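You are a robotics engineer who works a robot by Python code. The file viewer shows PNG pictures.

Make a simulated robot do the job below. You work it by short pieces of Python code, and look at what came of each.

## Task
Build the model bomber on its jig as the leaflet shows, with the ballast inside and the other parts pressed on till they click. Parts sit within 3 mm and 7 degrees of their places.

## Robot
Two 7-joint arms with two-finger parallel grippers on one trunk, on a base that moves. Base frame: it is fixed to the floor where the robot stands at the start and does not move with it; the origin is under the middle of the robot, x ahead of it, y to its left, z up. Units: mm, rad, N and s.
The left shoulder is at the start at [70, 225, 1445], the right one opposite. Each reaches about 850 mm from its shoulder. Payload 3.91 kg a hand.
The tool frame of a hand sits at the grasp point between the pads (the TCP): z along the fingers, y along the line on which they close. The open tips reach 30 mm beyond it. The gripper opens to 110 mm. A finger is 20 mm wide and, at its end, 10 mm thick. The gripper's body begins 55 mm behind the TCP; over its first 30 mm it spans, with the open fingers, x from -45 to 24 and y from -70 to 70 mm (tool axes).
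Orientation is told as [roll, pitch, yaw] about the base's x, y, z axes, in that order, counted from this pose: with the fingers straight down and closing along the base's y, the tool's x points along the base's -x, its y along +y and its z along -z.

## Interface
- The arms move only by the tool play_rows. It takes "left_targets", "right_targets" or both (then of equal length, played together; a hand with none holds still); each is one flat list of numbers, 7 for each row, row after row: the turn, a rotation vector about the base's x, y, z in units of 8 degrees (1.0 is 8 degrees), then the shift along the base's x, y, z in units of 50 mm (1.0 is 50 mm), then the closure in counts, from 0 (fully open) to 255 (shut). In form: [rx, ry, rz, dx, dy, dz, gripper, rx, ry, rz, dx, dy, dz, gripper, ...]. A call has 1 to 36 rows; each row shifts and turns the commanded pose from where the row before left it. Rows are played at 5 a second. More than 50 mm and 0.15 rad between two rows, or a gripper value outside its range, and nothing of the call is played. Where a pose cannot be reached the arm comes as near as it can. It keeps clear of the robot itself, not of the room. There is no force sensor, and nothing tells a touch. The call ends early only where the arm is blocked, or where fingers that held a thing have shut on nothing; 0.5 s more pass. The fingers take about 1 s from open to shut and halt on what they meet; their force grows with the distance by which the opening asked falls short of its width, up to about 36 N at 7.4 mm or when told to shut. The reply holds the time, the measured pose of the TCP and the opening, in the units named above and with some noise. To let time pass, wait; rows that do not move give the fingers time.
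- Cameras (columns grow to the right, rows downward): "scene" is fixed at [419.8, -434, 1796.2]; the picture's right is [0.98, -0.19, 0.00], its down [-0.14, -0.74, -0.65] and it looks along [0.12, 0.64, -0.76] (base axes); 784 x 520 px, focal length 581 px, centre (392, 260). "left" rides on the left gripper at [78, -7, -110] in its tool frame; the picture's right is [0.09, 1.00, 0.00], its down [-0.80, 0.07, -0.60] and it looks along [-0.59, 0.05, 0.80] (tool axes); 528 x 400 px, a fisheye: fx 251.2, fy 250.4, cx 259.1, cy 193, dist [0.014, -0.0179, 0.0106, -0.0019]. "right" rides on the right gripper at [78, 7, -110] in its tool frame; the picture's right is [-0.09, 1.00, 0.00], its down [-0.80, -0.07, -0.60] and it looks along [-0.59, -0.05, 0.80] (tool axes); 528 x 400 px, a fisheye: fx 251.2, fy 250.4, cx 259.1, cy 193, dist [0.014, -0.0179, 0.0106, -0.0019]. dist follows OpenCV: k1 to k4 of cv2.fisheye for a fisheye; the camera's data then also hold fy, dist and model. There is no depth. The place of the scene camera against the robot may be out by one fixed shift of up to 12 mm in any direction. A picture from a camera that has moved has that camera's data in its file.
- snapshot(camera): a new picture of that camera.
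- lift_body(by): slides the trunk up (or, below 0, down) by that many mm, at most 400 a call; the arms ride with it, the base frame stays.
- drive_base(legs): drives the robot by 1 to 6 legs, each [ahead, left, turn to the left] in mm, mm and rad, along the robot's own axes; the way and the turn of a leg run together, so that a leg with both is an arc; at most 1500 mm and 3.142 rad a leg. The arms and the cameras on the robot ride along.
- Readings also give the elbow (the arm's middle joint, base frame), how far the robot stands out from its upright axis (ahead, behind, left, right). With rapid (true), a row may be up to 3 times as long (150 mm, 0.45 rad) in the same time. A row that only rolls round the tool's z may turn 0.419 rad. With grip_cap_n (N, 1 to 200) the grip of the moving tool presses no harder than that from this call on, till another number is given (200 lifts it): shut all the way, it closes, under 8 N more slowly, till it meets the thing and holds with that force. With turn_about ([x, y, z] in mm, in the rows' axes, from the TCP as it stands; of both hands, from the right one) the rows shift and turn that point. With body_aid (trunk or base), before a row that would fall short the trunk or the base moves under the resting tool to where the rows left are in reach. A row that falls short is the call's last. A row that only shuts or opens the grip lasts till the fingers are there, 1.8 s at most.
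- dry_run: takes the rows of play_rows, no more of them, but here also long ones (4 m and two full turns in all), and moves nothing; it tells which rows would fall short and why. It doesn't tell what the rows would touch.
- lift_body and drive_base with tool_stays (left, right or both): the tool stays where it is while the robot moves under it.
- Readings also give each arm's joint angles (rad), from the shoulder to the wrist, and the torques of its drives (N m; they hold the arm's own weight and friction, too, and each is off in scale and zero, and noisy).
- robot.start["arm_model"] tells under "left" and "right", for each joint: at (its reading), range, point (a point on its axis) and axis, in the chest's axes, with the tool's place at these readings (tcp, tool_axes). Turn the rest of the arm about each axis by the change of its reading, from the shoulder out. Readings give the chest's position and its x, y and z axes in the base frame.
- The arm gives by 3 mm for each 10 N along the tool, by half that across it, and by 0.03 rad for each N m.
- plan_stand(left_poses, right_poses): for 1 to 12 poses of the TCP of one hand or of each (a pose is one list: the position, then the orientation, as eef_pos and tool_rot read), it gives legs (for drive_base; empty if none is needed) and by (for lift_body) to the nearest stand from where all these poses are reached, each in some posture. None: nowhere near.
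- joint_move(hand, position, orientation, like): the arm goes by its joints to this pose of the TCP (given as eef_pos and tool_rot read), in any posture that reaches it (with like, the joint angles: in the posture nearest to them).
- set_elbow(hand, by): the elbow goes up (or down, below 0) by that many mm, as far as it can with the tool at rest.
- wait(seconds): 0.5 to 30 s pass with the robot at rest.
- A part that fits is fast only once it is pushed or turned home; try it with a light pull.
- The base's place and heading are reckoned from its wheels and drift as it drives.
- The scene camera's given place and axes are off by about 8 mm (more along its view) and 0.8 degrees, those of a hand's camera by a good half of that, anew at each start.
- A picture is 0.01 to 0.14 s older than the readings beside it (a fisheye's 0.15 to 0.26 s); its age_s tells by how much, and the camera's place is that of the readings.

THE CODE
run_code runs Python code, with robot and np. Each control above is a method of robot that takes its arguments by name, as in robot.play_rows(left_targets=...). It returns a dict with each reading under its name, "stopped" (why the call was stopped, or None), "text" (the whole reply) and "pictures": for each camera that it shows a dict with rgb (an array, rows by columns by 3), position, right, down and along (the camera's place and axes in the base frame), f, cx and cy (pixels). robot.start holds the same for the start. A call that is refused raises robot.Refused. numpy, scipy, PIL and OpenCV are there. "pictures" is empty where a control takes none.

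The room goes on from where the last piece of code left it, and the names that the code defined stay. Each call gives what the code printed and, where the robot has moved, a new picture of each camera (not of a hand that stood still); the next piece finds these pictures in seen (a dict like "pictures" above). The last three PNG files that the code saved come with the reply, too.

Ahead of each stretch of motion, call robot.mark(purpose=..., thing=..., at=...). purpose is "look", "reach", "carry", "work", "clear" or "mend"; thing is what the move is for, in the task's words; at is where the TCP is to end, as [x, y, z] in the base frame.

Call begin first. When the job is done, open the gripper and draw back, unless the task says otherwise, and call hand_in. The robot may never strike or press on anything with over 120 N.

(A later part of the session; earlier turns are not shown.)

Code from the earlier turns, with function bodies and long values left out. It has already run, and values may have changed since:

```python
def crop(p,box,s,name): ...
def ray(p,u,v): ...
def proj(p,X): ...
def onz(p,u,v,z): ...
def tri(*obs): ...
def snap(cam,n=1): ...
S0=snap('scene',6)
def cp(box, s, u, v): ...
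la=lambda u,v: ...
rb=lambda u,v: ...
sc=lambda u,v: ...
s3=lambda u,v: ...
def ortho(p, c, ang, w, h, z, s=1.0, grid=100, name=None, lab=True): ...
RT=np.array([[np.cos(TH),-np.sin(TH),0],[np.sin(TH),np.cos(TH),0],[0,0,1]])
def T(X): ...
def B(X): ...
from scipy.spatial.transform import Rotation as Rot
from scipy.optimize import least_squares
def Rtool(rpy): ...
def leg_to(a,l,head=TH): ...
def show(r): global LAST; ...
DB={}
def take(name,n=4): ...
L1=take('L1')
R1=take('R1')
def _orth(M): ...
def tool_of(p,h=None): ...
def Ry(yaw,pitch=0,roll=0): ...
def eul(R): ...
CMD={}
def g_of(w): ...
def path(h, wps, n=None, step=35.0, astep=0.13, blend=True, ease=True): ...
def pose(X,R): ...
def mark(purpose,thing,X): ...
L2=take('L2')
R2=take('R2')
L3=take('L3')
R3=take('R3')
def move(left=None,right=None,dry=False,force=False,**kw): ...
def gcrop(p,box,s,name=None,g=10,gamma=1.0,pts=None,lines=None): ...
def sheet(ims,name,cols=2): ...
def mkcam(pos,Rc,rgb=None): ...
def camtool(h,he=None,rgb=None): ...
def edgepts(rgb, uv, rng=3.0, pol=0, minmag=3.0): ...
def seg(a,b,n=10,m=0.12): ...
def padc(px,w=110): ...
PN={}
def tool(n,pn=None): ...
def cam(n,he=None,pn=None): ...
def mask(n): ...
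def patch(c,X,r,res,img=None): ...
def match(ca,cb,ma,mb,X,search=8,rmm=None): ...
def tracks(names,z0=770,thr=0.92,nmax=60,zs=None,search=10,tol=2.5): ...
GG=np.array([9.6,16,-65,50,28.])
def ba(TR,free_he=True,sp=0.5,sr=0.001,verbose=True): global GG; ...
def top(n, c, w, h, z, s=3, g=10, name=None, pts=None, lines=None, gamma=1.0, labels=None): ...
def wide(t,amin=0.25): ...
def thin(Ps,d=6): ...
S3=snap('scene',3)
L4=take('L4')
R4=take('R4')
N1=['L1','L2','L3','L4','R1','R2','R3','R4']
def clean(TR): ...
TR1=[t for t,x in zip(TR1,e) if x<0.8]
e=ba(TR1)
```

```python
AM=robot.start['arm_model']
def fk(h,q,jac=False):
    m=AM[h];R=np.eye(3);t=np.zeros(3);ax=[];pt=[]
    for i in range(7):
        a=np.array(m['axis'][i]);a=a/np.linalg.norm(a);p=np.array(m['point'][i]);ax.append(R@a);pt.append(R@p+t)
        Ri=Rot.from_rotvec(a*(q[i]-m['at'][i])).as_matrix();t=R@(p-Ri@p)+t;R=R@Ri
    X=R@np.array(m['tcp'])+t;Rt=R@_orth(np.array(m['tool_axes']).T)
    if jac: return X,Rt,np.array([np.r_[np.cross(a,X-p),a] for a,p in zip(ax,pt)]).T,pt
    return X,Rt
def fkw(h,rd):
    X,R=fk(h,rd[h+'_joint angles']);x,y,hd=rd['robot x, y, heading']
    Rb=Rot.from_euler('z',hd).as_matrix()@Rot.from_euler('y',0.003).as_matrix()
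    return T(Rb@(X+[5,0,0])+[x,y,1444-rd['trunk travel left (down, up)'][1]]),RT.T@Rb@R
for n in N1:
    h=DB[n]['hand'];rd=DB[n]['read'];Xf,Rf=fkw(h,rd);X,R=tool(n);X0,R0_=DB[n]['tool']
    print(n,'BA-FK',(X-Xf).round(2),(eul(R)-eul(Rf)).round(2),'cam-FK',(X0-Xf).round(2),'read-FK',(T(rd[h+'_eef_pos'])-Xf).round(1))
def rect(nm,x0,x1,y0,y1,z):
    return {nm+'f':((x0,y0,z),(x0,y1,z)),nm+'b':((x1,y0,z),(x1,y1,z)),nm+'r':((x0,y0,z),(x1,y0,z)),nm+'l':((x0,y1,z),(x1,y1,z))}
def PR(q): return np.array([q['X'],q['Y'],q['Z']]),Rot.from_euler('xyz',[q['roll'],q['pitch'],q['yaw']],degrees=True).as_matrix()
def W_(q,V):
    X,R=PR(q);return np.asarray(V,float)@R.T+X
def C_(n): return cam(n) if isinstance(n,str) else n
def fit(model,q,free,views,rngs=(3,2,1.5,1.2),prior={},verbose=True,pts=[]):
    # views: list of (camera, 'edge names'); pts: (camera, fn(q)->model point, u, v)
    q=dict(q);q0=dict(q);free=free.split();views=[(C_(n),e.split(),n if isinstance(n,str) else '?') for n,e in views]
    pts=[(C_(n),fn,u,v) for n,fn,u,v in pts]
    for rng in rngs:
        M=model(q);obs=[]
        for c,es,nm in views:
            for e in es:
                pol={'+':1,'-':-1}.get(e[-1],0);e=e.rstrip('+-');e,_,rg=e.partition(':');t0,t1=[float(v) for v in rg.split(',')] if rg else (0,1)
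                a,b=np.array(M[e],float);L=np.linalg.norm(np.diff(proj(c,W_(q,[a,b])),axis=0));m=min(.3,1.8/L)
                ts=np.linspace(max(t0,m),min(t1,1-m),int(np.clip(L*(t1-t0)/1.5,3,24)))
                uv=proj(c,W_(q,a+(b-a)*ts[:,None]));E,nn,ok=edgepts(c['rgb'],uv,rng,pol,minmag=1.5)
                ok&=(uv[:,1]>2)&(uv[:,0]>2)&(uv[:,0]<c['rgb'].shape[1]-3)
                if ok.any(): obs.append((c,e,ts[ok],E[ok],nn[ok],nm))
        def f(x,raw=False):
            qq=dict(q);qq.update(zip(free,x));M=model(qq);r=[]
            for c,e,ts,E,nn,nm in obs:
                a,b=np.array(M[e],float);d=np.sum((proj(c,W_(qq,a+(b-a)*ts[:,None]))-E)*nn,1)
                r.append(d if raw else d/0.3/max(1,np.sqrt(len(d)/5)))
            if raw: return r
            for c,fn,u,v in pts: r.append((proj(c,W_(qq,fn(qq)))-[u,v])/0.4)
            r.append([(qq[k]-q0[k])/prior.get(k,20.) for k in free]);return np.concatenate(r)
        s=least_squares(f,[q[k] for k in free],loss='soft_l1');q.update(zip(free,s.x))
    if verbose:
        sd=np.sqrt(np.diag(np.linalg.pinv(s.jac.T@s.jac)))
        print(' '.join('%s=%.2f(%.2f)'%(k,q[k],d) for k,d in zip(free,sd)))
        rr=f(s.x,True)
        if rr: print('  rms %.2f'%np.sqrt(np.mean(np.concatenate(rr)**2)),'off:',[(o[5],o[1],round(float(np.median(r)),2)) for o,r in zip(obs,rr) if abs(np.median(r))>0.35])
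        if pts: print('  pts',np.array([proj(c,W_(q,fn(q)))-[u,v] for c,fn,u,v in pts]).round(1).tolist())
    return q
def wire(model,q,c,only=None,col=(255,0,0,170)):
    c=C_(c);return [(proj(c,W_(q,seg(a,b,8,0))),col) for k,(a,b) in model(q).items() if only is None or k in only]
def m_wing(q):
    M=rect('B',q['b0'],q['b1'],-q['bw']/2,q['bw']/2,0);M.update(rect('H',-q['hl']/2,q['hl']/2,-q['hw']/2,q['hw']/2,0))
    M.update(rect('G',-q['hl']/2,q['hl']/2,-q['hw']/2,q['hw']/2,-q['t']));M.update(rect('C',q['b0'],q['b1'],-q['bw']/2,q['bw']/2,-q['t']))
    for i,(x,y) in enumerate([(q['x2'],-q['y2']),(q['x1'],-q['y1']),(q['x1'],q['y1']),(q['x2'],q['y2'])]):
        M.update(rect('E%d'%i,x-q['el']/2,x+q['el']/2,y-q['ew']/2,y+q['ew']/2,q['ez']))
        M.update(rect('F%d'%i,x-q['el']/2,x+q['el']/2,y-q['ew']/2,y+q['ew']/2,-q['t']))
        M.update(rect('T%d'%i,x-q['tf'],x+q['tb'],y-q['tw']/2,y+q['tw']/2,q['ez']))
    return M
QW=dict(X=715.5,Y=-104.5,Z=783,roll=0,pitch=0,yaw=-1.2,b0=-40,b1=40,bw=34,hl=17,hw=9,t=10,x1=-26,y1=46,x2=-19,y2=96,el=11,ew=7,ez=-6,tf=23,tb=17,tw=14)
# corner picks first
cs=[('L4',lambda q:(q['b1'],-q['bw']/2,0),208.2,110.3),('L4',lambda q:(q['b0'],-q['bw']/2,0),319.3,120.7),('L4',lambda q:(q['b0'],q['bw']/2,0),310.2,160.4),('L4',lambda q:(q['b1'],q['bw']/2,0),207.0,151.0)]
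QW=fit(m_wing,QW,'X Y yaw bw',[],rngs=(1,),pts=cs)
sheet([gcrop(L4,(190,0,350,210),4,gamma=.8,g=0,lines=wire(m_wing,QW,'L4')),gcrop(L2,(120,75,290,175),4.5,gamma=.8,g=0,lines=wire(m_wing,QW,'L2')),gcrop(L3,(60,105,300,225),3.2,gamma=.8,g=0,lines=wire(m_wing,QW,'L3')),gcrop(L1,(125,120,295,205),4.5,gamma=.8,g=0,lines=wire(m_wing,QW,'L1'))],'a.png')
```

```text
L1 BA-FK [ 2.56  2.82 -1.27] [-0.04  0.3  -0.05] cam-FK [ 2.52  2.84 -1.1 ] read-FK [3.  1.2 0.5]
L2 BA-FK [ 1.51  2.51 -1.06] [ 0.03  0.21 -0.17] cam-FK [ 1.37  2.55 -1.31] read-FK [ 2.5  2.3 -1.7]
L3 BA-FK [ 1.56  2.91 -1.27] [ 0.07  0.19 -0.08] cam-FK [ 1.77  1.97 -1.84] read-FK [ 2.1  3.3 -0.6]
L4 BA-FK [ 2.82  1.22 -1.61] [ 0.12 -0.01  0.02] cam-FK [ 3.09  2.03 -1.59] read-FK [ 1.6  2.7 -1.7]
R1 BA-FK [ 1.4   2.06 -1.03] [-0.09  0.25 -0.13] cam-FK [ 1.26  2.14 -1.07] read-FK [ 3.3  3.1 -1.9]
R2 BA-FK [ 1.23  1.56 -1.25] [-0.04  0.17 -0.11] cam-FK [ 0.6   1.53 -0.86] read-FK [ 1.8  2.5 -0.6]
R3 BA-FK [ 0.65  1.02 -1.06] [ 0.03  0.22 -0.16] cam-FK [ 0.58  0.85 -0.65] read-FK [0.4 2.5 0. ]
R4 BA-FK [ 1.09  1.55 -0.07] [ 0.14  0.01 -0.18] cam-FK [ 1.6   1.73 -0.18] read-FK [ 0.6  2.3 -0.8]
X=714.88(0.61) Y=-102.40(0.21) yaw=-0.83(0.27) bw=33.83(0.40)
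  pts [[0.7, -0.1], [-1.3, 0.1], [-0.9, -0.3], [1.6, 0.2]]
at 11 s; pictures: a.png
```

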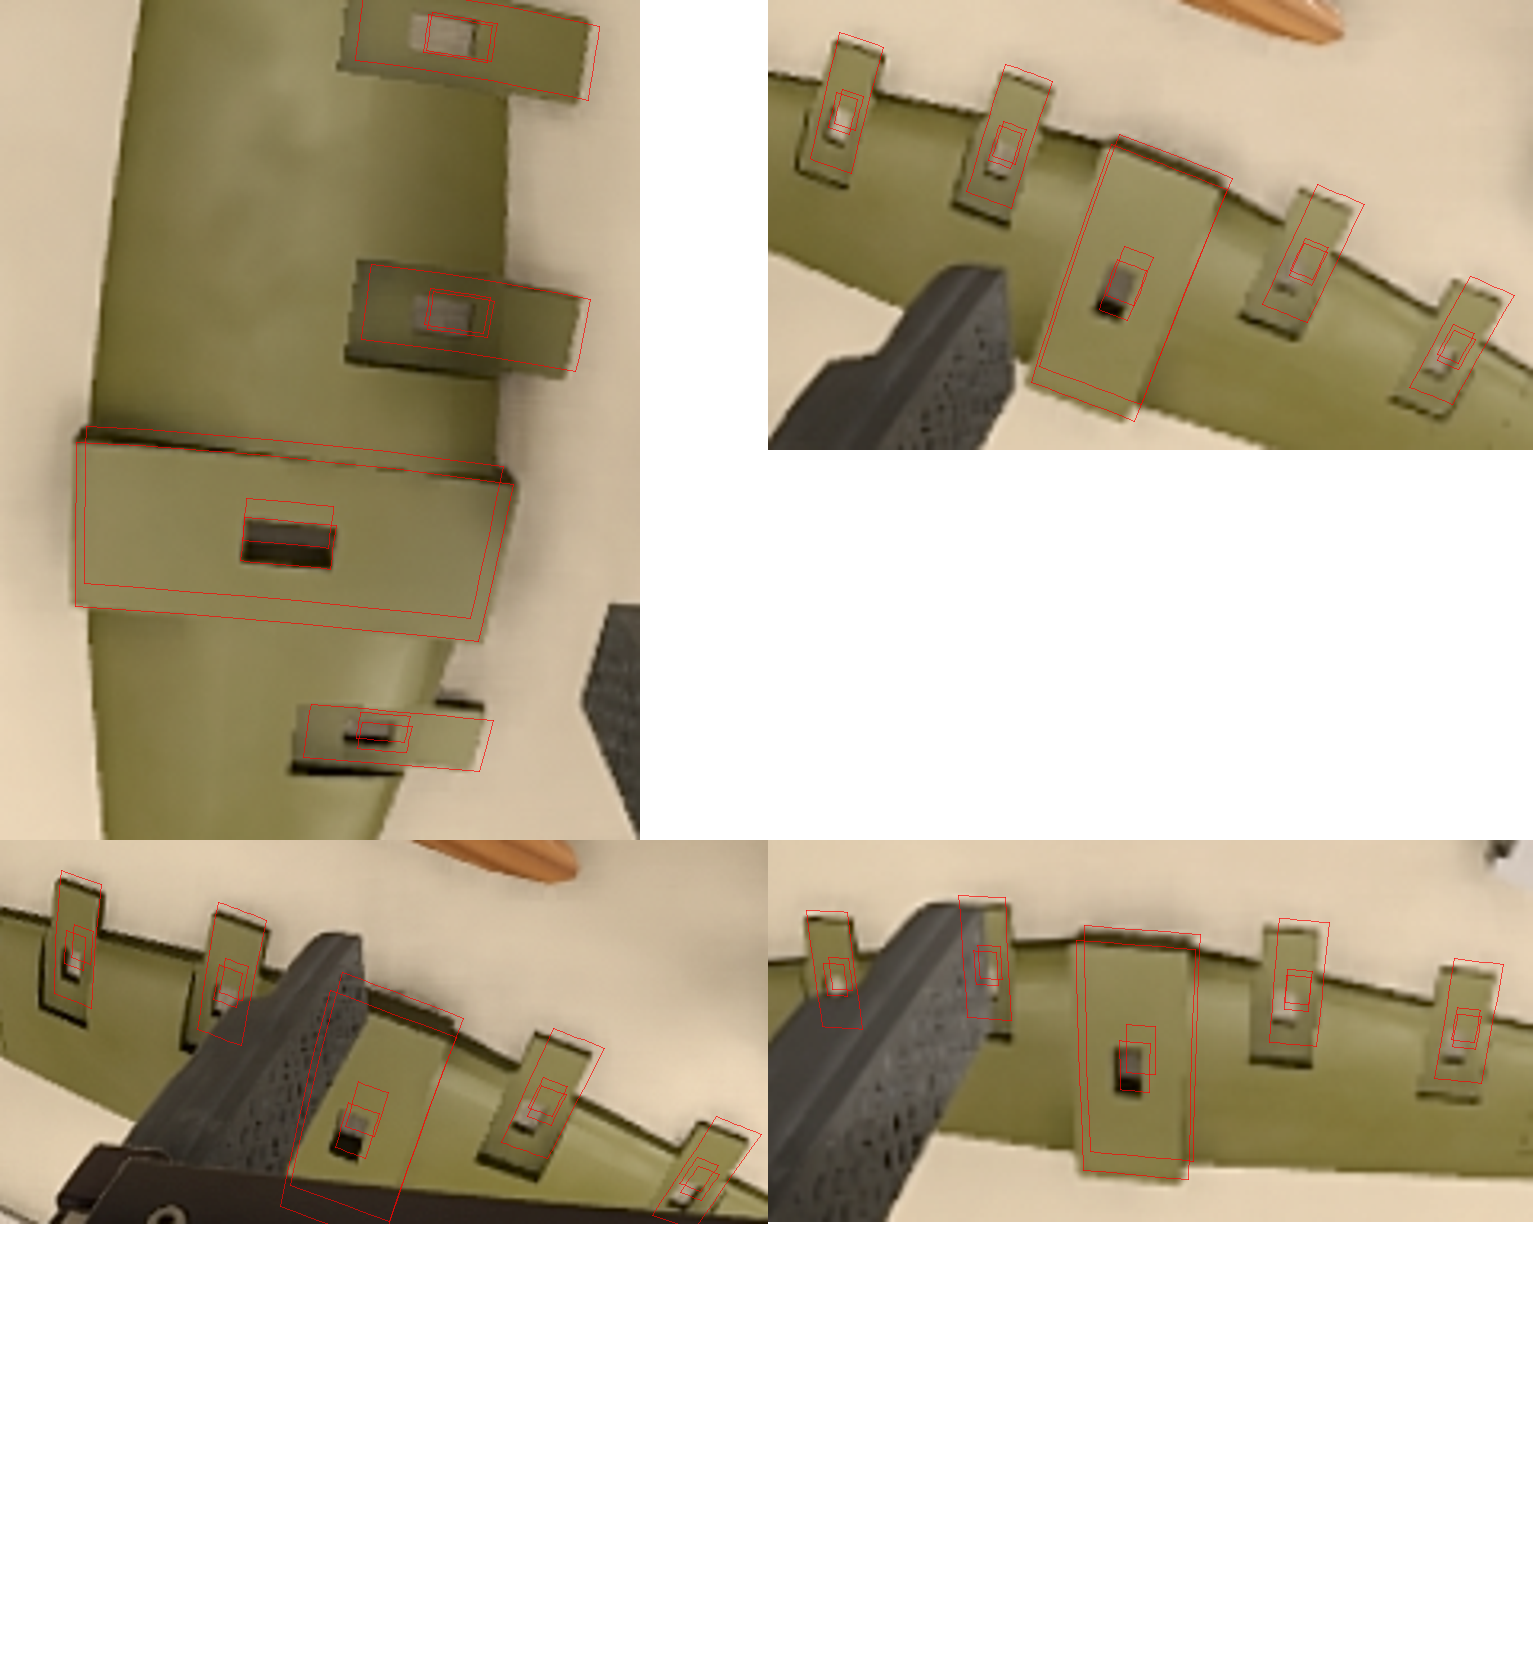

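```python
QW.update(Z=785.5,Y=-103.5,X=715,x1=-23,x2=-16.5,tf=24,tb=17,b0=-39.5,b1=39.5,t=11,ez=-7,tw=15)
VW=[('L4','Bf Bb Br:.6,1 Bl:.9,1 Bl:0,.08 Hf Hb Hr Hl Gl T0f T0l:0,.25 T1f T1r:0,.3 T1l:0,.25 T2f T2l:0,.35 T2r:0,.25 E0b E0r E0l E1b E1r E1l E2l E2b E2f F0f F1f'),
    ('L2','Bf Bb Cf Hf Hb Hr Hl Gb T3r:0,.25 T3l:0,.25 T0r:0,.25 T2l:0,.25'),('L3','Bf:.3,1 Cf:.3,1 Hb Gb Hf Hr E2b E3b E0b T2f T3f T0f T1f T2l:0,.25 T0r:0,.25'),('L1','Bf Cf Bb Hb Hr Hl Gb')]
QW=fit(m_wing,QW,'X Y Z yaw roll b0 b1 bw hl hw t x1 y1 x2 y2 el ew ez tf tw',VW,rngs=(1.5,1.2,1.0,1.0),prior=dict(roll=.3))
def m_hull(q):
    M=rect('P',q['p0'],q['p1'],-q['pw']/2,q['pw']/2,0);M.update(rect('Q',q['p0'],q['p1'],-q['pw']/2,q['pw']/2,-q['pd']))
    M['DF']=((q['xf'],-q['wf']/2,0),(q['xf'],q['wf']/2,0));M['DR']=((q['xr'],-q['wr']/2,0),(q['xr'],q['wr']/2,0))
    M.update(rect('F',q['xf'],q['xr'],-q['fw']/2,q['fw']/2,-q['d']))
    M.update(rect('T',-q['tl']/2,q['tl']/2,-q['tw']/2,q['tw']/2,q['th']));M.update(rect('U',-q['ul']/2,q['ul']/2,-q['uw']/2,q['uw']/2,-q['d']))
    M.update(rect('M',q['mx']-q['ml']/2,q['mx']+q['ml']/2,-q['mw']/2,q['mw']/2,q['mh']))
    M.update(rect('S',q['sx']-q['sl']/2,q['sx']+q['sl']/2,-q['sw']/2,q['sw']/2,q['sh']))
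    M['GF']=((q['g0'],-q['gw0']/2,0),(q['g0'],q['gw0']/2,0));M['GR']=((q['g1'],-q['gw1']/2,0),(q['g1'],q['gw1']/2,0))
    return M
QH=dict(X=516,Y=-579,Z=792,roll=0,pitch=0,yaw=81,p0=-79,p1=-55,pw=12,pd=10,xf=-40,xr=40,wf=34,wr=34,fw=27,d=11,tl=14,tw=7,th=8,ul=16,uw=8,mx=86,ml=12,mw=6,mh=7,sx=166,sl=12,sw=5,sh=6,g0=143,gw0=25,g1=187,gw1=18)
cs=[('R4',lambda q:(q['p0'],-q['pw']/2,0),233.6,18.4),('R4',lambda q:(q['p0'],q['pw']/2,0),251,16.6),('R4',lambda q:(q['p1'],q['pw']/2,0),252.9,50.8),('R4',lambda q:(q['p1'],-q['pw']/2,0),236.2,52.2),
('R4',lambda q:(q['xf'],-q['wf']/2,0),220.7,73.6),('R4',lambda q:(q['xf'],q['wf']/2,0),272.2,70.0),('R4',lambda q:(q['xr'],q['wr']/2,0),277,174.2),('R4',lambda q:(q['xr'],q['fw']/2,-q['d']),271.5,167.8),
('R4',lambda q:(-q['tl']/2,-q['tw']/2,q['th']),245.5,121.8),('R4',lambda q:(-q['tl']/2,q['tw']/2,q['th']),255,121.3),('R4',lambda q:(q['tl']/2,q['tw']/2,q['th']),256,140.3),('R4',lambda q:(q['tl']/2,-q['tw']/2,q['th']),247,140.8),
('R4',lambda q:(-q['ul']/2,-q['uw']/2,-q['d']),244.7,112.6),('R4',lambda q:(-q['ul']/2,q['uw']/2,-q['d']),256,112),
('R3',lambda q:(q['p0'],q['pw']/2,0),39.5,78.2),('R3',lambda q:(q['p1'],q['pw']/2,0),55.5,78.8),('R3',lambda q:(q['p1'],-q['pw']/2,0),55.6,89.4),('R3',lambda q:(q['p0'],-q['pw']/2,0),39.9,88.4),
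('R3',lambda q:(q['xf'],q['wf']/2,0),65.3,66.6),('R3',lambda q:(q['xf'],-q['wf']/2,0),66.3,101.7),('R3',lambda q:(q['xf'],q['fw']/2,-q['d']),72.6,68),('R3',lambda q:(q['xf'],-q['fw']/2,-q['d']),72.6,95),
('R3',lambda q:(-q['tl']/2,q['tw']/2,q['th']),89.6,85.3),('R3',lambda q:(q['tl']/2,q['tw']/2,q['th']),102.6,85.8),('R3',lambda q:(q['tl']/2,-q['tw']/2,q['th']),102.8,93.8),('R3',lambda q:(-q['tl']/2,-q['tw']/2,q['th']),89.6,93.3),
('R3',lambda q:(q['ul']/2,q['uw']/2,-q['d']),113.7,80.7),('R3',lambda q:(q['ul']/2,-q['uw']/2,-q['d']),113.5,89.5),
('R3',lambda q:(q['xr'],q['wr']/2,0),141.7,72.3),('R3',lambda q:(q['xr'],-q['wr']/2,0),139.2,112)]
fr='X Y Z yaw roll pitch p0 p1 pw xf xr wf wr fw d tl tw th ul uw'
QH=fit(m_hull,QH,fr,[],rngs=(1,),pts=cs)
QH=fit(m_hull,QH,fr,[('R4','Pf Pb Pr Pl DF DR:.1,1 Fb:.1,1 Tf Uf'),('R3','Pf Pb Pr Pl DF Ff DR Tl Tb Tf Tr Fr')],rngs=(1.2,1),pts=cs)
sheet([gcrop(R3,(15,50,355,160),4.5,g=0,lines=wire(m_hull,QH,'R3')),gcrop(R3,(170,80,350,150),8.5,g=10)],'a.png',1)
```

```text
X=714.92(0.07) Y=-103.69(0.04) Z=786.30(0.09) yaw=-0.86(0.05) roll=0.27(0.09) b0=-40.28(0.08) b1=40.29(0.11) bw=33.27(0.16) hl=16.66(0.12) hw=8.82(0.12) t=10.66(0.15) x1=-22.59(0.10) y1=45.05(0.07) x2=-15.63(0.13) y2=95.03(0.11) el=10.07(0.12) ew=7.72(0.17) ez=-9.04(0.14) tf=24.53(0.08) tw=14.47(0.16)
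  rms 0.25 off: [('L4', 'Bl', 0.39), ('L4', 'T2l', 0.99), ('L4', 'E0b', -0.37), ('L4', 'E0r', 0.37), ('L4', 'E2b', -0.76), ('L2', 'Hl', -0.49), ('L2', 'T0r', -0.83), ('L3', 'Hr', -0.39), ('L3', 'E3b', 0.4), ('L3', 'E0b', 0.42), ('L1', 'Hl', -0.49)]
X=520.02(0.17) Y=-587.73(0.14) Z=781.28(0.31) yaw=80.31(0.17) roll=0.28(0.75) pitch=-0.73(0.30) p0=-82.10(0.26) p1=-57.73(0.24) pw=11.32(0.30) xf=-43.32(0.25) xr=42.71(0.31) wf=35.87(0.66) wr=35.71(0.81) fw=27.90(0.72) d=11.32(0.58) tl=15.06(0.32) tw=7.05(0.42) th=6.49(0.42) ul=17.28(0.67) uw=8.72(1.37)
  pts [[-0.1, -0.2], [-0.3, 0.0], [0.4, 0.0], [0.5, -0.0], [0.5, 0.2], [0.4, -0.2], [0.0, -0.2], [0.4, -0.4], [0.1, -0.1], [0.4, -0.2], [0.9, -0.4], [0.5, -0.3], [1.0, 0.2], [0.8, 0.1], [0.1, -0.1], [-0.3, 0.1], [0.1, 0.3], [0.4, 0.1], [-0.1, 0.6], [0.0, 0.6], [-0.3, 0.6], [0.2, -0.0], [-0.1, 0.6], [0.2, 1.6], [-0.1, 1.1], [-0.1, 0.1], [0.3, 1.0], [0.2, 1.0], [0.3, 1.5], [0.1, 0.8]]
X=519.60(0.09) Y=-587.64(0.09) Z=781.42(0.11) yaw=80.67(0.09) roll=-0.69(0.48) pitch=-0.80(0.10) p0=-82.11(0.13) p1=-57.75(0.12) pw=11.34(0.12) xf=-43.34(0.12) xr=42.73(0.13) wf=35.72(0.75) wr=35.16(0.68) fw=27.59(0.45) d=11.51(0.20) tl=14.87(0.18) tw=7.10(0.21) th=6.35(0.18) ul=17.53(0.30) uw=8.57(1.26)
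  rms 0.23 off: [('R4', 'Pr', -0.35), ('R3', 'Pr', 0.4)]
  pts [[-0.2, -0.1], [-0.4, 0.0], [0.6, -0.1], [0.6, 0.0], [0.8, 0.4], [0.5, -0.4], [0.5, -0.4], [0.8, -0.6], [0.8, 0.1], [1.1, -0.2], [1.7, -0.6], [1.2, -0.4], [1.3, 0.1], [0.9, -0.1], [0.2, -0.0], [-0.3, -0.0], [0.0, 0.3], [0.3, 0.2], [-0.1, 0.5], [-0.2, 0.5], [-0.1, 0.7], [0.2, -0.1], [-0.0, 0.1], [0.1, 0.9], [-0.2, 0.6], [-0.0, -0.4], [0.5, 0.7], [0.3, 0.7], [0.4, 1.0], [0.1, -0.0]]
at 11 s; pictures: a.png
```

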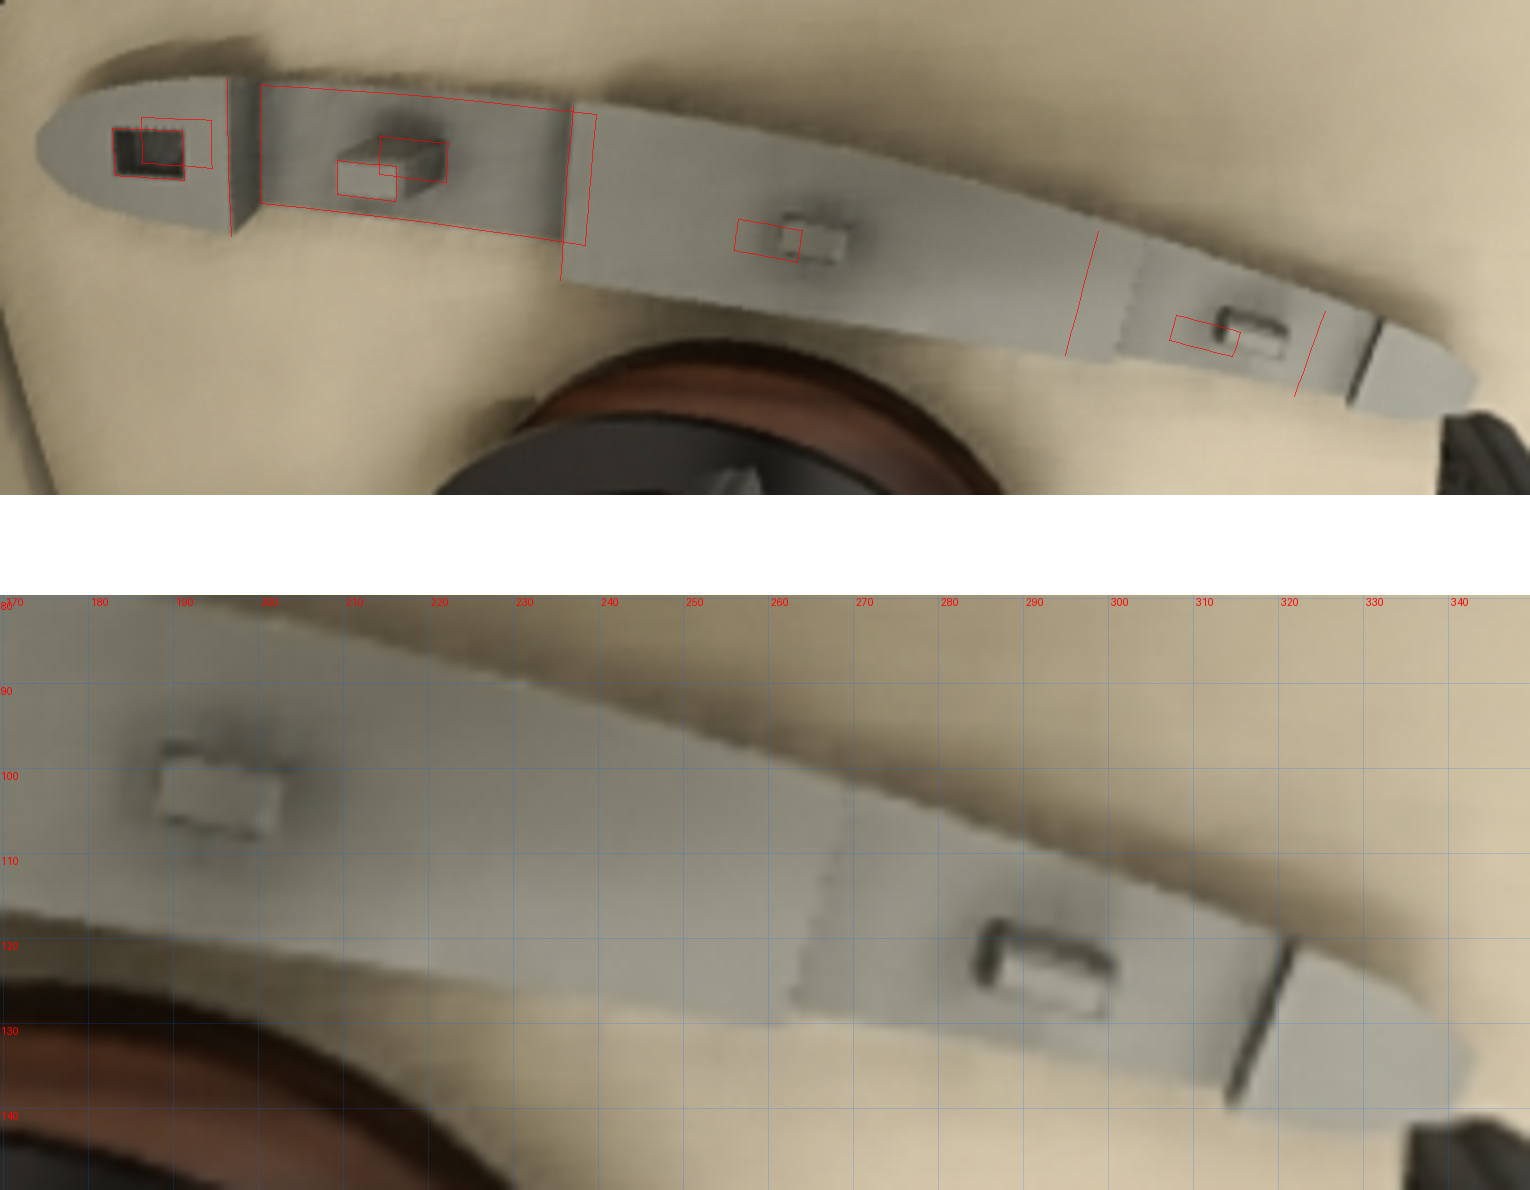

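```python
QH.update(mx=96.5,ml=12.5,mw=6.5,mh=6,sx=180,sh=3.5,sl=11.5,g0=155,g1=203.5)
QH=fit(m_hull,QH,'mx sx g0 g1 sh',[('R3','GF GR')],rngs=(2,1),pts=[('R3',lambda q:(q['mx'],0,q['mh']),195.3,103.3),('R3',lambda q:(q['sx'],0,q['sh']),293.3,125.3),('R3',lambda q:(q['g1'],0,0),319.3,130)])
k=0.95
dims='p0 p1 pw pd xf xr wf wr fw d tl tw th ul uw mx ml mw mh sx sl sw sh g0 gw0 g1 gw1'.split()
Q1=dict(QH)
for d_ in dims: Q1[d_]*=k
Q1.update(X=503.5,Y=-522,Z=790,yaw=83.6,roll=0,pitch=0)
sheet([gcrop(R1,(100,35,370,85),5.5,g=0,lines=wire(m_hull,Q1,'R1')),gcrop(R2,(105,30,375,100),5.5,g=0,lines=wire(m_hull,Q1,'R2')),gcrop(L1,(10,20,70,65),8,g=10,lines=wire(m_hull,Q1,'L1'))],'a.png',1)
Q4=dict(Q1);Q4.update(X=519,Y=-591,yaw=80.6)
Q4=fit(m_hull,Q4,'X Y Z yaw roll pitch',[('R4','Pf Pb Pr Pl DF DR:.1,1 Fb:.1,1 Tf Uf')],rngs=(2,1.2,1),pts=[c for c in cs if c[0]=='R4'])
for t in TR1:
    if t[0][1]<-290 and wide(t): print(t[0].round(1),[o[0] for o in t[1]])
```

```text
mx=94.13(0.34) sx=175.83(0.40) g0=153.84(0.14) g1=199.44(0.40) sh=1.05(1.10)
  rms 0.46 off: []
  pts [[-0.1, 1.2], [0.0, 0.0], [-0.1, 2.2]]
X=519.24(0.13) Y=-591.22(0.06) Z=790.42(0.20) yaw=80.09(0.12) roll=0.03(0.74) pitch=-0.63(0.20)
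  rms 0.21 off: []
  pts [[-0.3, -0.3], [-0.4, 0.0], [0.2, 0.1], [0.2, 0.0], [0.2, 0.2], [0.0, -0.1], [-0.9, -0.0], [-0.4, -0.3], [-0.4, 0.2], [-0.0, 0.0], [0.4, -0.4], [-0.1, -0.3], [0.6, 0.1], [0.2, 0.0]]
[ 717.1 -324.   775.5] ['L1', 'L2', 'R2']
[ 708.1 -319.6  775.6] ['L2', 'R2']
[ 757.5 -533.7  798. ] ['R2', 'R4']
[ 663.6 -657.5  777.9] ['R2', 'R3', 'R4']
[ 715.5 -324.   775.6] ['R2', 'L1', 'L2']
[ 729.4 -320.5  775.8] ['R2', 'L1', 'L2']
[ 514.5 -647.3  780.8] ['R3', 'R4']
[ 663.4 -658.   778. ] ['R3', 'R2', 'R4']
[ 503.  -664.5  780.2] ['R3', 'R4']
[ 511.2 -666.4  780. ] ['R3', 'R4']
[ 506.1 -645.4  780.8] ['R3', 'R4']
[ 511.1 -668.1  780. ] ['R4', 'R3']
[ 502.1 -666.3  780.2] ['R4', 'R3']
[ 514.5 -646.9  780.7] ['R4', 'R3']
[ 662.3 -658.5  777.9] ['R4', 'R2', 'R3']
[ 506.  -644.6  780.8] ['R4', 'R3']
[ 749.2 -549.5  779.2] ['R4', 'R1']
at 11 s; pictures: a.png
```

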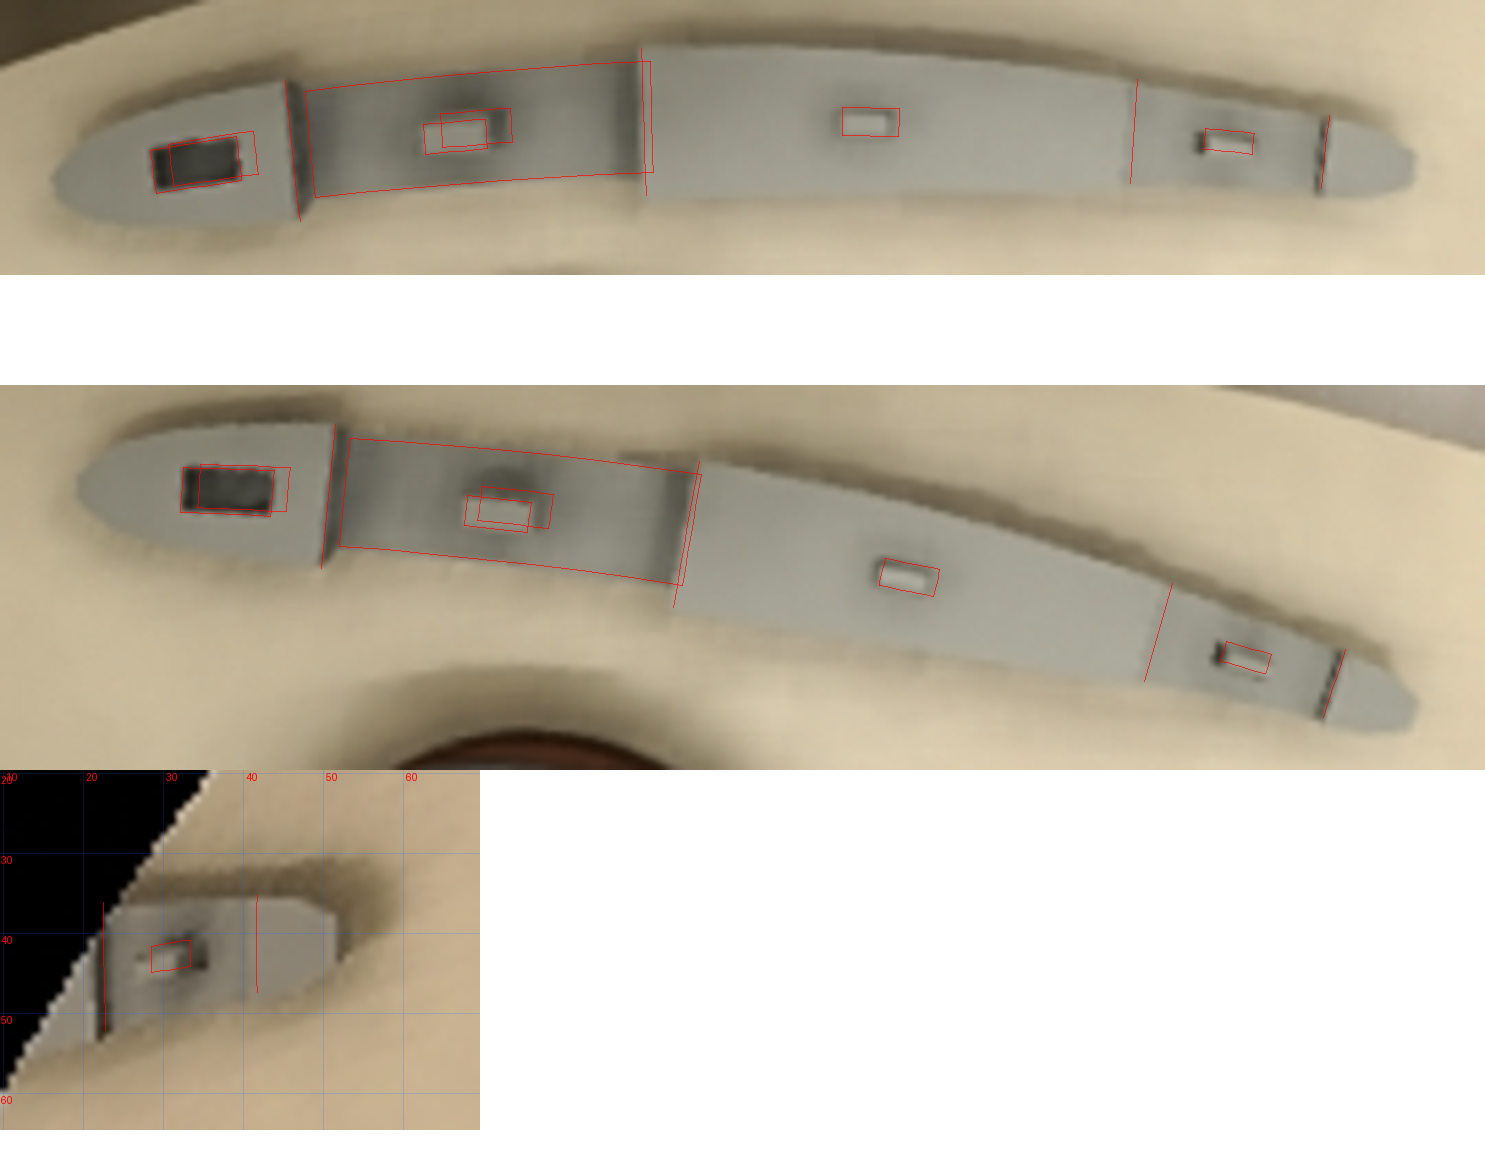

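```python
TR1=[t for t in TR1 if not(t[0][0]<565 and t[0][1]<-290 and t[1][0][0][1] in '34')];e=ba(TR1,verbose=False)
Q4=fit(m_hull,Q4,'X Y Z yaw roll pitch',[('R4','Pf Pb Pr Pl DF DR:.1,1 Fb:.1,1 Tf Uf')],rngs=(1.2,1),pts=[c for c in cs if c[0]=='R4'])
QW=fit(m_wing,QW,'X Y Z yaw',VW,rngs=(1.0,))
def sync(*ns):
    for n in ns:
        X,R=tool(n);h=DB[n]['hand'];print('sync',h,(X-CMD[h][0]).round(2),np.degrees(Rot.from_matrix(R@CMD[h][1].T).as_rotvec()).round(2));CMD[h][0]=X;CMD[h][1]=R
sync('L4','R4')
mark('reach','lower fuselage half (right hand) and wing (left hand)',[Q4['X'],Q4['Y'],812.5])
move(left=[([QW['X'],QW['Y'],QW['Z']+23],Ry(QW['yaw']+90),g_of(94))],right=[([Q4['X'],Q4['Y'],830],Ry(80.3),None),([Q4['X'],Q4['Y'],812.5],None,g_of(20))],step=14)
L5=take('L5');R5=take('R5')
```

```text
X=519.70(0.13) Y=-591.17(0.06) Z=790.28(0.20) yaw=80.08(0.12) roll=0.01(0.74) pitch=-0.62(0.20)
  rms 0.21 off: []
  pts [[-0.3, -0.3], [-0.4, 0.0], [0.2, 0.1], [0.2, 0.0], [0.2, 0.2], [0.0, -0.1], [-0.9, -0.0], [-0.4, -0.3], [-0.4, 0.2], [-0.0, 0.1], [0.4, -0.4], [-0.1, -0.3], [0.6, 0.1], [0.2, 0.0]]
X=714.90(0.03) Y=-103.71(0.04) Z=786.23(0.06) yaw=-0.86(0.03)
  rms 0.25 off: [('L4', 'Bl', 0.36), ('L4', 'E0b', -0.4), ('L4', 'E2b', -0.81), ('L2', 'Hl', -0.49), ('L2', 'T0r', -0.81), ('L3', 'E0b', 0.4), ('L1', 'Hl', -0.5)]
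sync left [ 0.84 -0.73  0.94] [0.05 0.03 0.12]
sync right [0.95 1.53 0.06] [ 0.15 -0.03  0.45]
4 rows: every row is in reach
left t=12.4 cmd [ 714.9 -103.7  809.2] [ 0.    0.   89.14] | read [ 713.8 -103.7  810. ] w 93.9
   q [0.463, -0.12, -0.063, 0.974, 0.593, -1.419, 1.077] tau [13.8, -1.99, -1.58, 7.7, -0.04, 0.09, -0.1] elb [ 364. -103. 1068.] trunk 120.0
right t=12.4 cmd [ 519.7 -591.2  812.5] [ 0.   0.  80.3] | read [ 517.2 -590.9  815.5] w 19.9
   q [-0.115, -0.061, 0.449, 1.703, -1.004, -1.573, -0.853] tau [2.87, 1.17, 1.14, 6.02, 0.12, -0.13, -0.07] elb [ 197. -502. 1024.] trunk 120.0
EXTRA ["left joints allow a turn about the tool's z of: [6.283, -0.698]", "right joints allow a turn about the tool's z of: [5.76, -2.618]"]
at 12 s; pictures: scene, right, left
```

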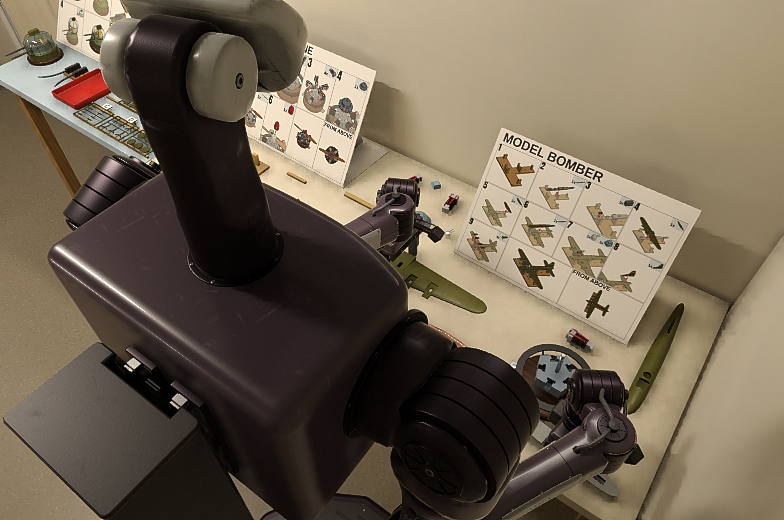

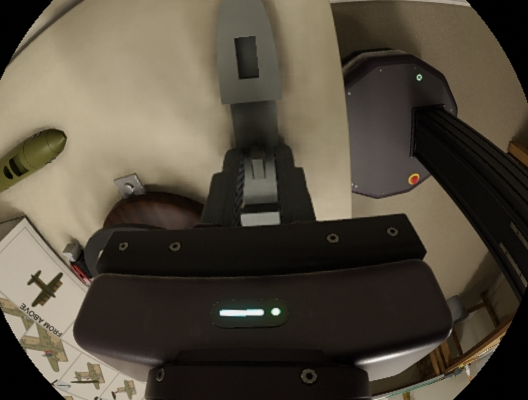

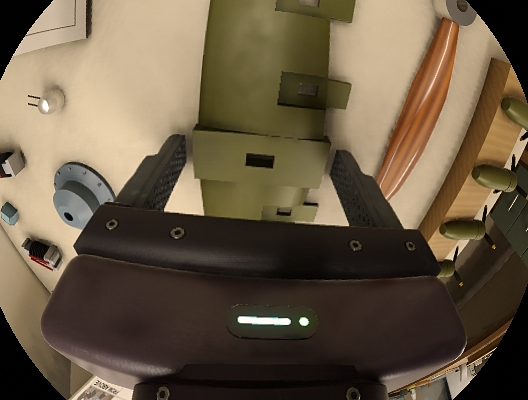

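```python
def addviews(TR,new,olds,zs=[778,795,820],keep=lambda t:True,search=6,free_he=True,verbose=False):
    nt=[t for t in tracks(olds+new,zs=zs,search=search) if any(o[0] in new for o in t[1]) and keep(t)]
    TR=TR+nt;e=ba(TR,free_he,verbose=False);TR=[t for t,x in zip(TR,e) if x<0.8];ba(TR,free_he,verbose=verbose)
    for n in new:
        h=DB[n]['hand'];X,R=tool(n);Xf,Rf=fkw(h,DB[n]['read'])
        print(n,'obs',sum(o[0]==n for t in TR for o in t[1]),'tool',X.round(2),eul(R).round(2),'PN',PN.get(n,np.zeros(6))[:3].round(2),'-FK',(X-Xf).round(2),'-CMD',(X-CMD[h][0]).round(2))
    return TR
nohull=lambda t:not(t[0][0]<565 and t[0][1]<-290)
TR1=addviews(TR1,['L5','R5'],N1,keep=nohull)
Q5=fit(m_hull,Q4,'X Y Z yaw roll pitch',[('R5','Pf Pb Pr Pl DF DR:.3,.7 Fb:.3,.7 Tf Uf')],rngs=(4,3,2,1.2,1))
QW5=fit(m_wing,QW,'X Y Z yaw',[('L5','Bf Bb Br:.6,1 Hf Hb Hr Hl T0f T1f T1r:0,.3 T1l:0,.25')],rngs=(2,1.0,))
sheet([gcrop(R5,(200,0,310,230),6,gamma=.7,lines=wire(m_hull,Q5,'R5')),gcrop(R5,(200,0,310,230),6,gamma=.7,g=0)],'a.png')
```

```text
L5 obs 80 tool [ 713.83 -104.13  810.2 ] [-0.03 -0.28 88.78] PN [ 1.12 -0.3  -0.87] -FK [1.99 1.26 0.01] -CMD [-1.07 -0.42  0.96]
R5 obs 27 tool [ 519.52 -591.67  815.03] [-0.08 -0.02 79.96] PN [0.25 0.13 0.3 ] -FK [0.56 1.03 0.03] -CMD [-0.18 -0.5   2.53]
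X=520.19(0.49) Y=-591.49(0.11) Z=790.35(0.19) yaw=80.05(0.43) roll=0.02(1.64) pitch=-0.12(0.18)
  rms 0.26 off: [('R5', 'Uf', -0.61)]
X=714.23(0.05) Y=-103.76(0.07) Z=787.69(0.14) yaw=-1.09(0.05)
  rms 0.27 off: [('L5', 'T1l', 0.7)]
at 12 s; pictures: a.png
```

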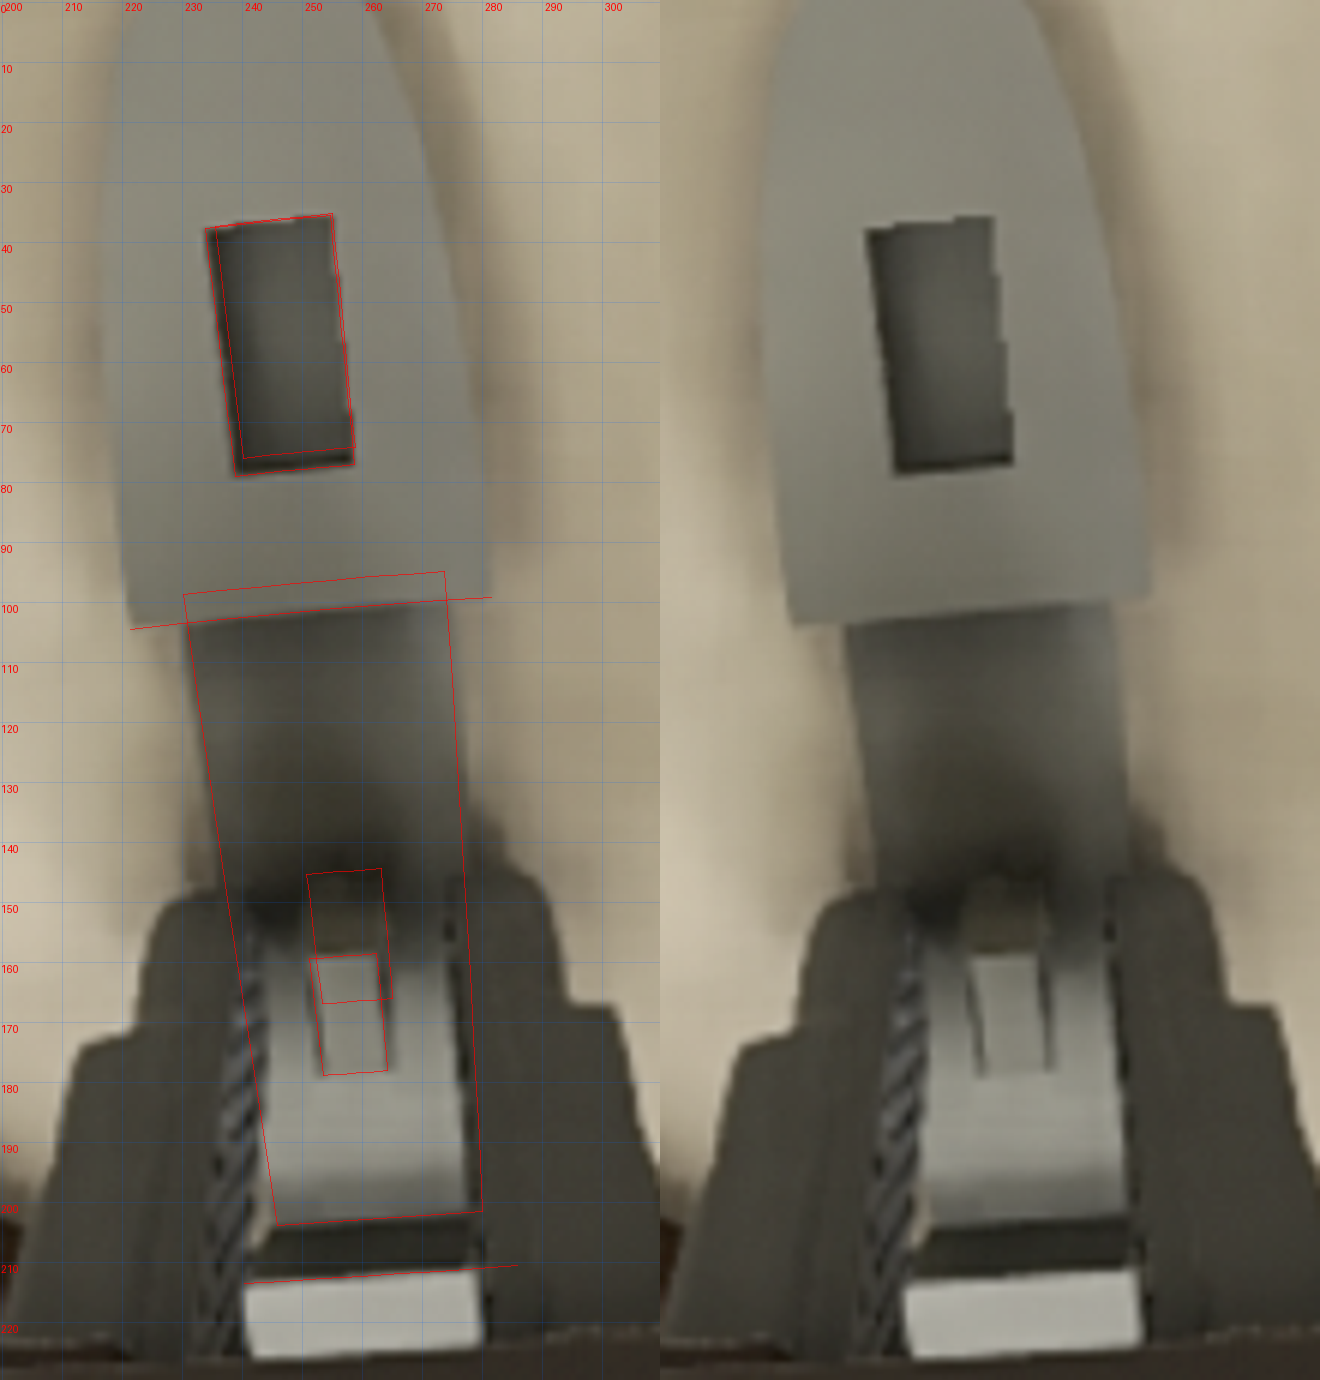

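```python
c=camtool('right');print(proj(c,padc(GG[0],26)),proj(c,padc(GG[0],19.9)))
def circ(c,r,z): return np.array([[c[0]+r*np.cos(t),c[1]+r*np.sin(t),z] for t in np.linspace(0,2*np.pi,60)])
ims=[]
for n,bx in(('R1',(135,85,285,215)),('R3',(90,115,280,245)),('R4',(70,130,230,260)),('R5',(70,160,230,290))):
    ims.append(gcrop(DB[n],bx,4,gamma=.7,g=0,lines=[proj(cam(n),circ((628,-513),74,822)),(proj(cam(n),circ((628,-513),70,775)),(0,255,0,200))]))
sheet(ims,'a.png')
for n in('R1','R2','R3','R4','R5'):
    rd=DB[n]['read'];X,R,J,_=fk('right',rd['right_joint angles'],True);print(n,rd['right_joint torques'],(J[2]/1000).round(3))
print((J[:3]/1000).round(3))
```

```text
[[237.18  148.104]
 [240.944 173.283]
 [278.061 144.935]
 [279.414 170.499]] [[241.927 147.695]
 [245.417 172.943]
 [273.244 145.267]
 [274.884 170.811]]
R1 [5.31, -1.25, 0.34, 10.79, 0.13, -0.08, 0.08] [ 0.348 -0.08  -0.004  0.36   0.     0.001 -0.   ]
R2 [5.11, -2.44, -0.56, 10.37, 0.17, -0.14, 0.09] [ 0.34  -0.075 -0.036  0.346  0.    -0.     0.   ]
R3 [5.95, -1.51, -0.57, 9.85, 0.19, 0.02, 0.07] [ 0.34  -0.075 -0.037  0.345  0.    -0.     0.   ]
R4 [4.72, 1.3, -0.8, 9.18, 0.2, 0.0, 0.08] [ 0.302  0.062 -0.051  0.322  0.     0.001  0.   ]
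R5 [2.87, 1.17, 1.14, 6.02, 0.12, -0.13, -0.07] [ 0.306  0.075 -0.01   0.326  0.     0.001  0.   ]
[[ 0.508  0.008 -0.106  0.187  0.039  0.162  0.   ]
 [-0.    -0.471 -0.36  -0.093 -0.064  0.099 -0.   ]
 [ 0.306  0.075 -0.01   0.326  0.     0.001  0.   ]]
at 12 s; pictures: a.png
```

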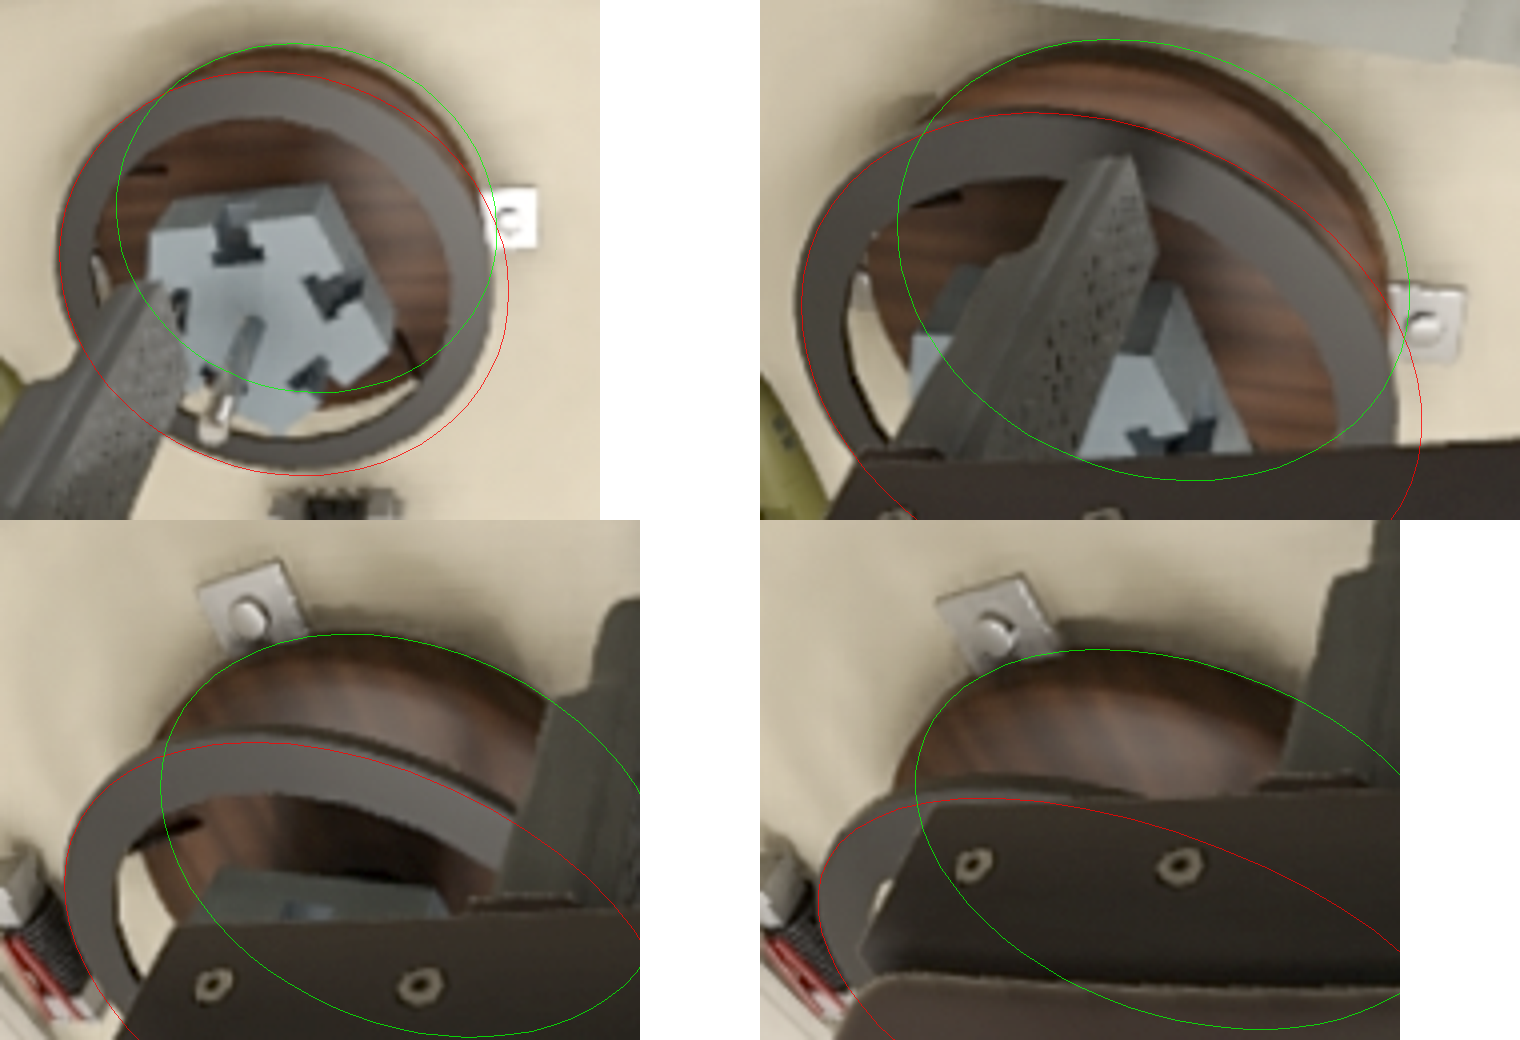

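```python
S5=snap('scene',4)
def fingers(n,w=None):
    X,R=tool(n);w=(DB[n]['w'] if w is None else w)/2;o=[]
    for s in(-1,1): o.append(np.array([[10,s*w,-30],[10,s*w,30],[-10,s*w,30],[-10,s*w,-30]])@R.T+X);o.append(np.array([[10,s*w,30],[10,s*(w+10),30],[-10,s*(w+10),30],[-10,s*w,30]])@R.T+X)
    return o
sheet([gcrop(L5,(140,110,220,190),9,gamma=.8),gcrop(L5,(305,120,385,200),9,gamma=.8),gcrop(R3,(470,220,520,270),14,gamma=.8,lines=[proj(cam('R3'),f) for f in fingers('L3')]),gcrop(R2,(470,225,520,275),14,gamma=.8,lines=[proj(cam('R2'),f) for f in fingers('L2')])],'a.png')
print(proj(camtool('left'),padc(GG[0],93.9)))
```

```text
[[184.857 134.483]
 [186.174 161.595]
 [336.224 148.964]
 [328.894 174.438]]
at 12 s; pictures: a.png
```

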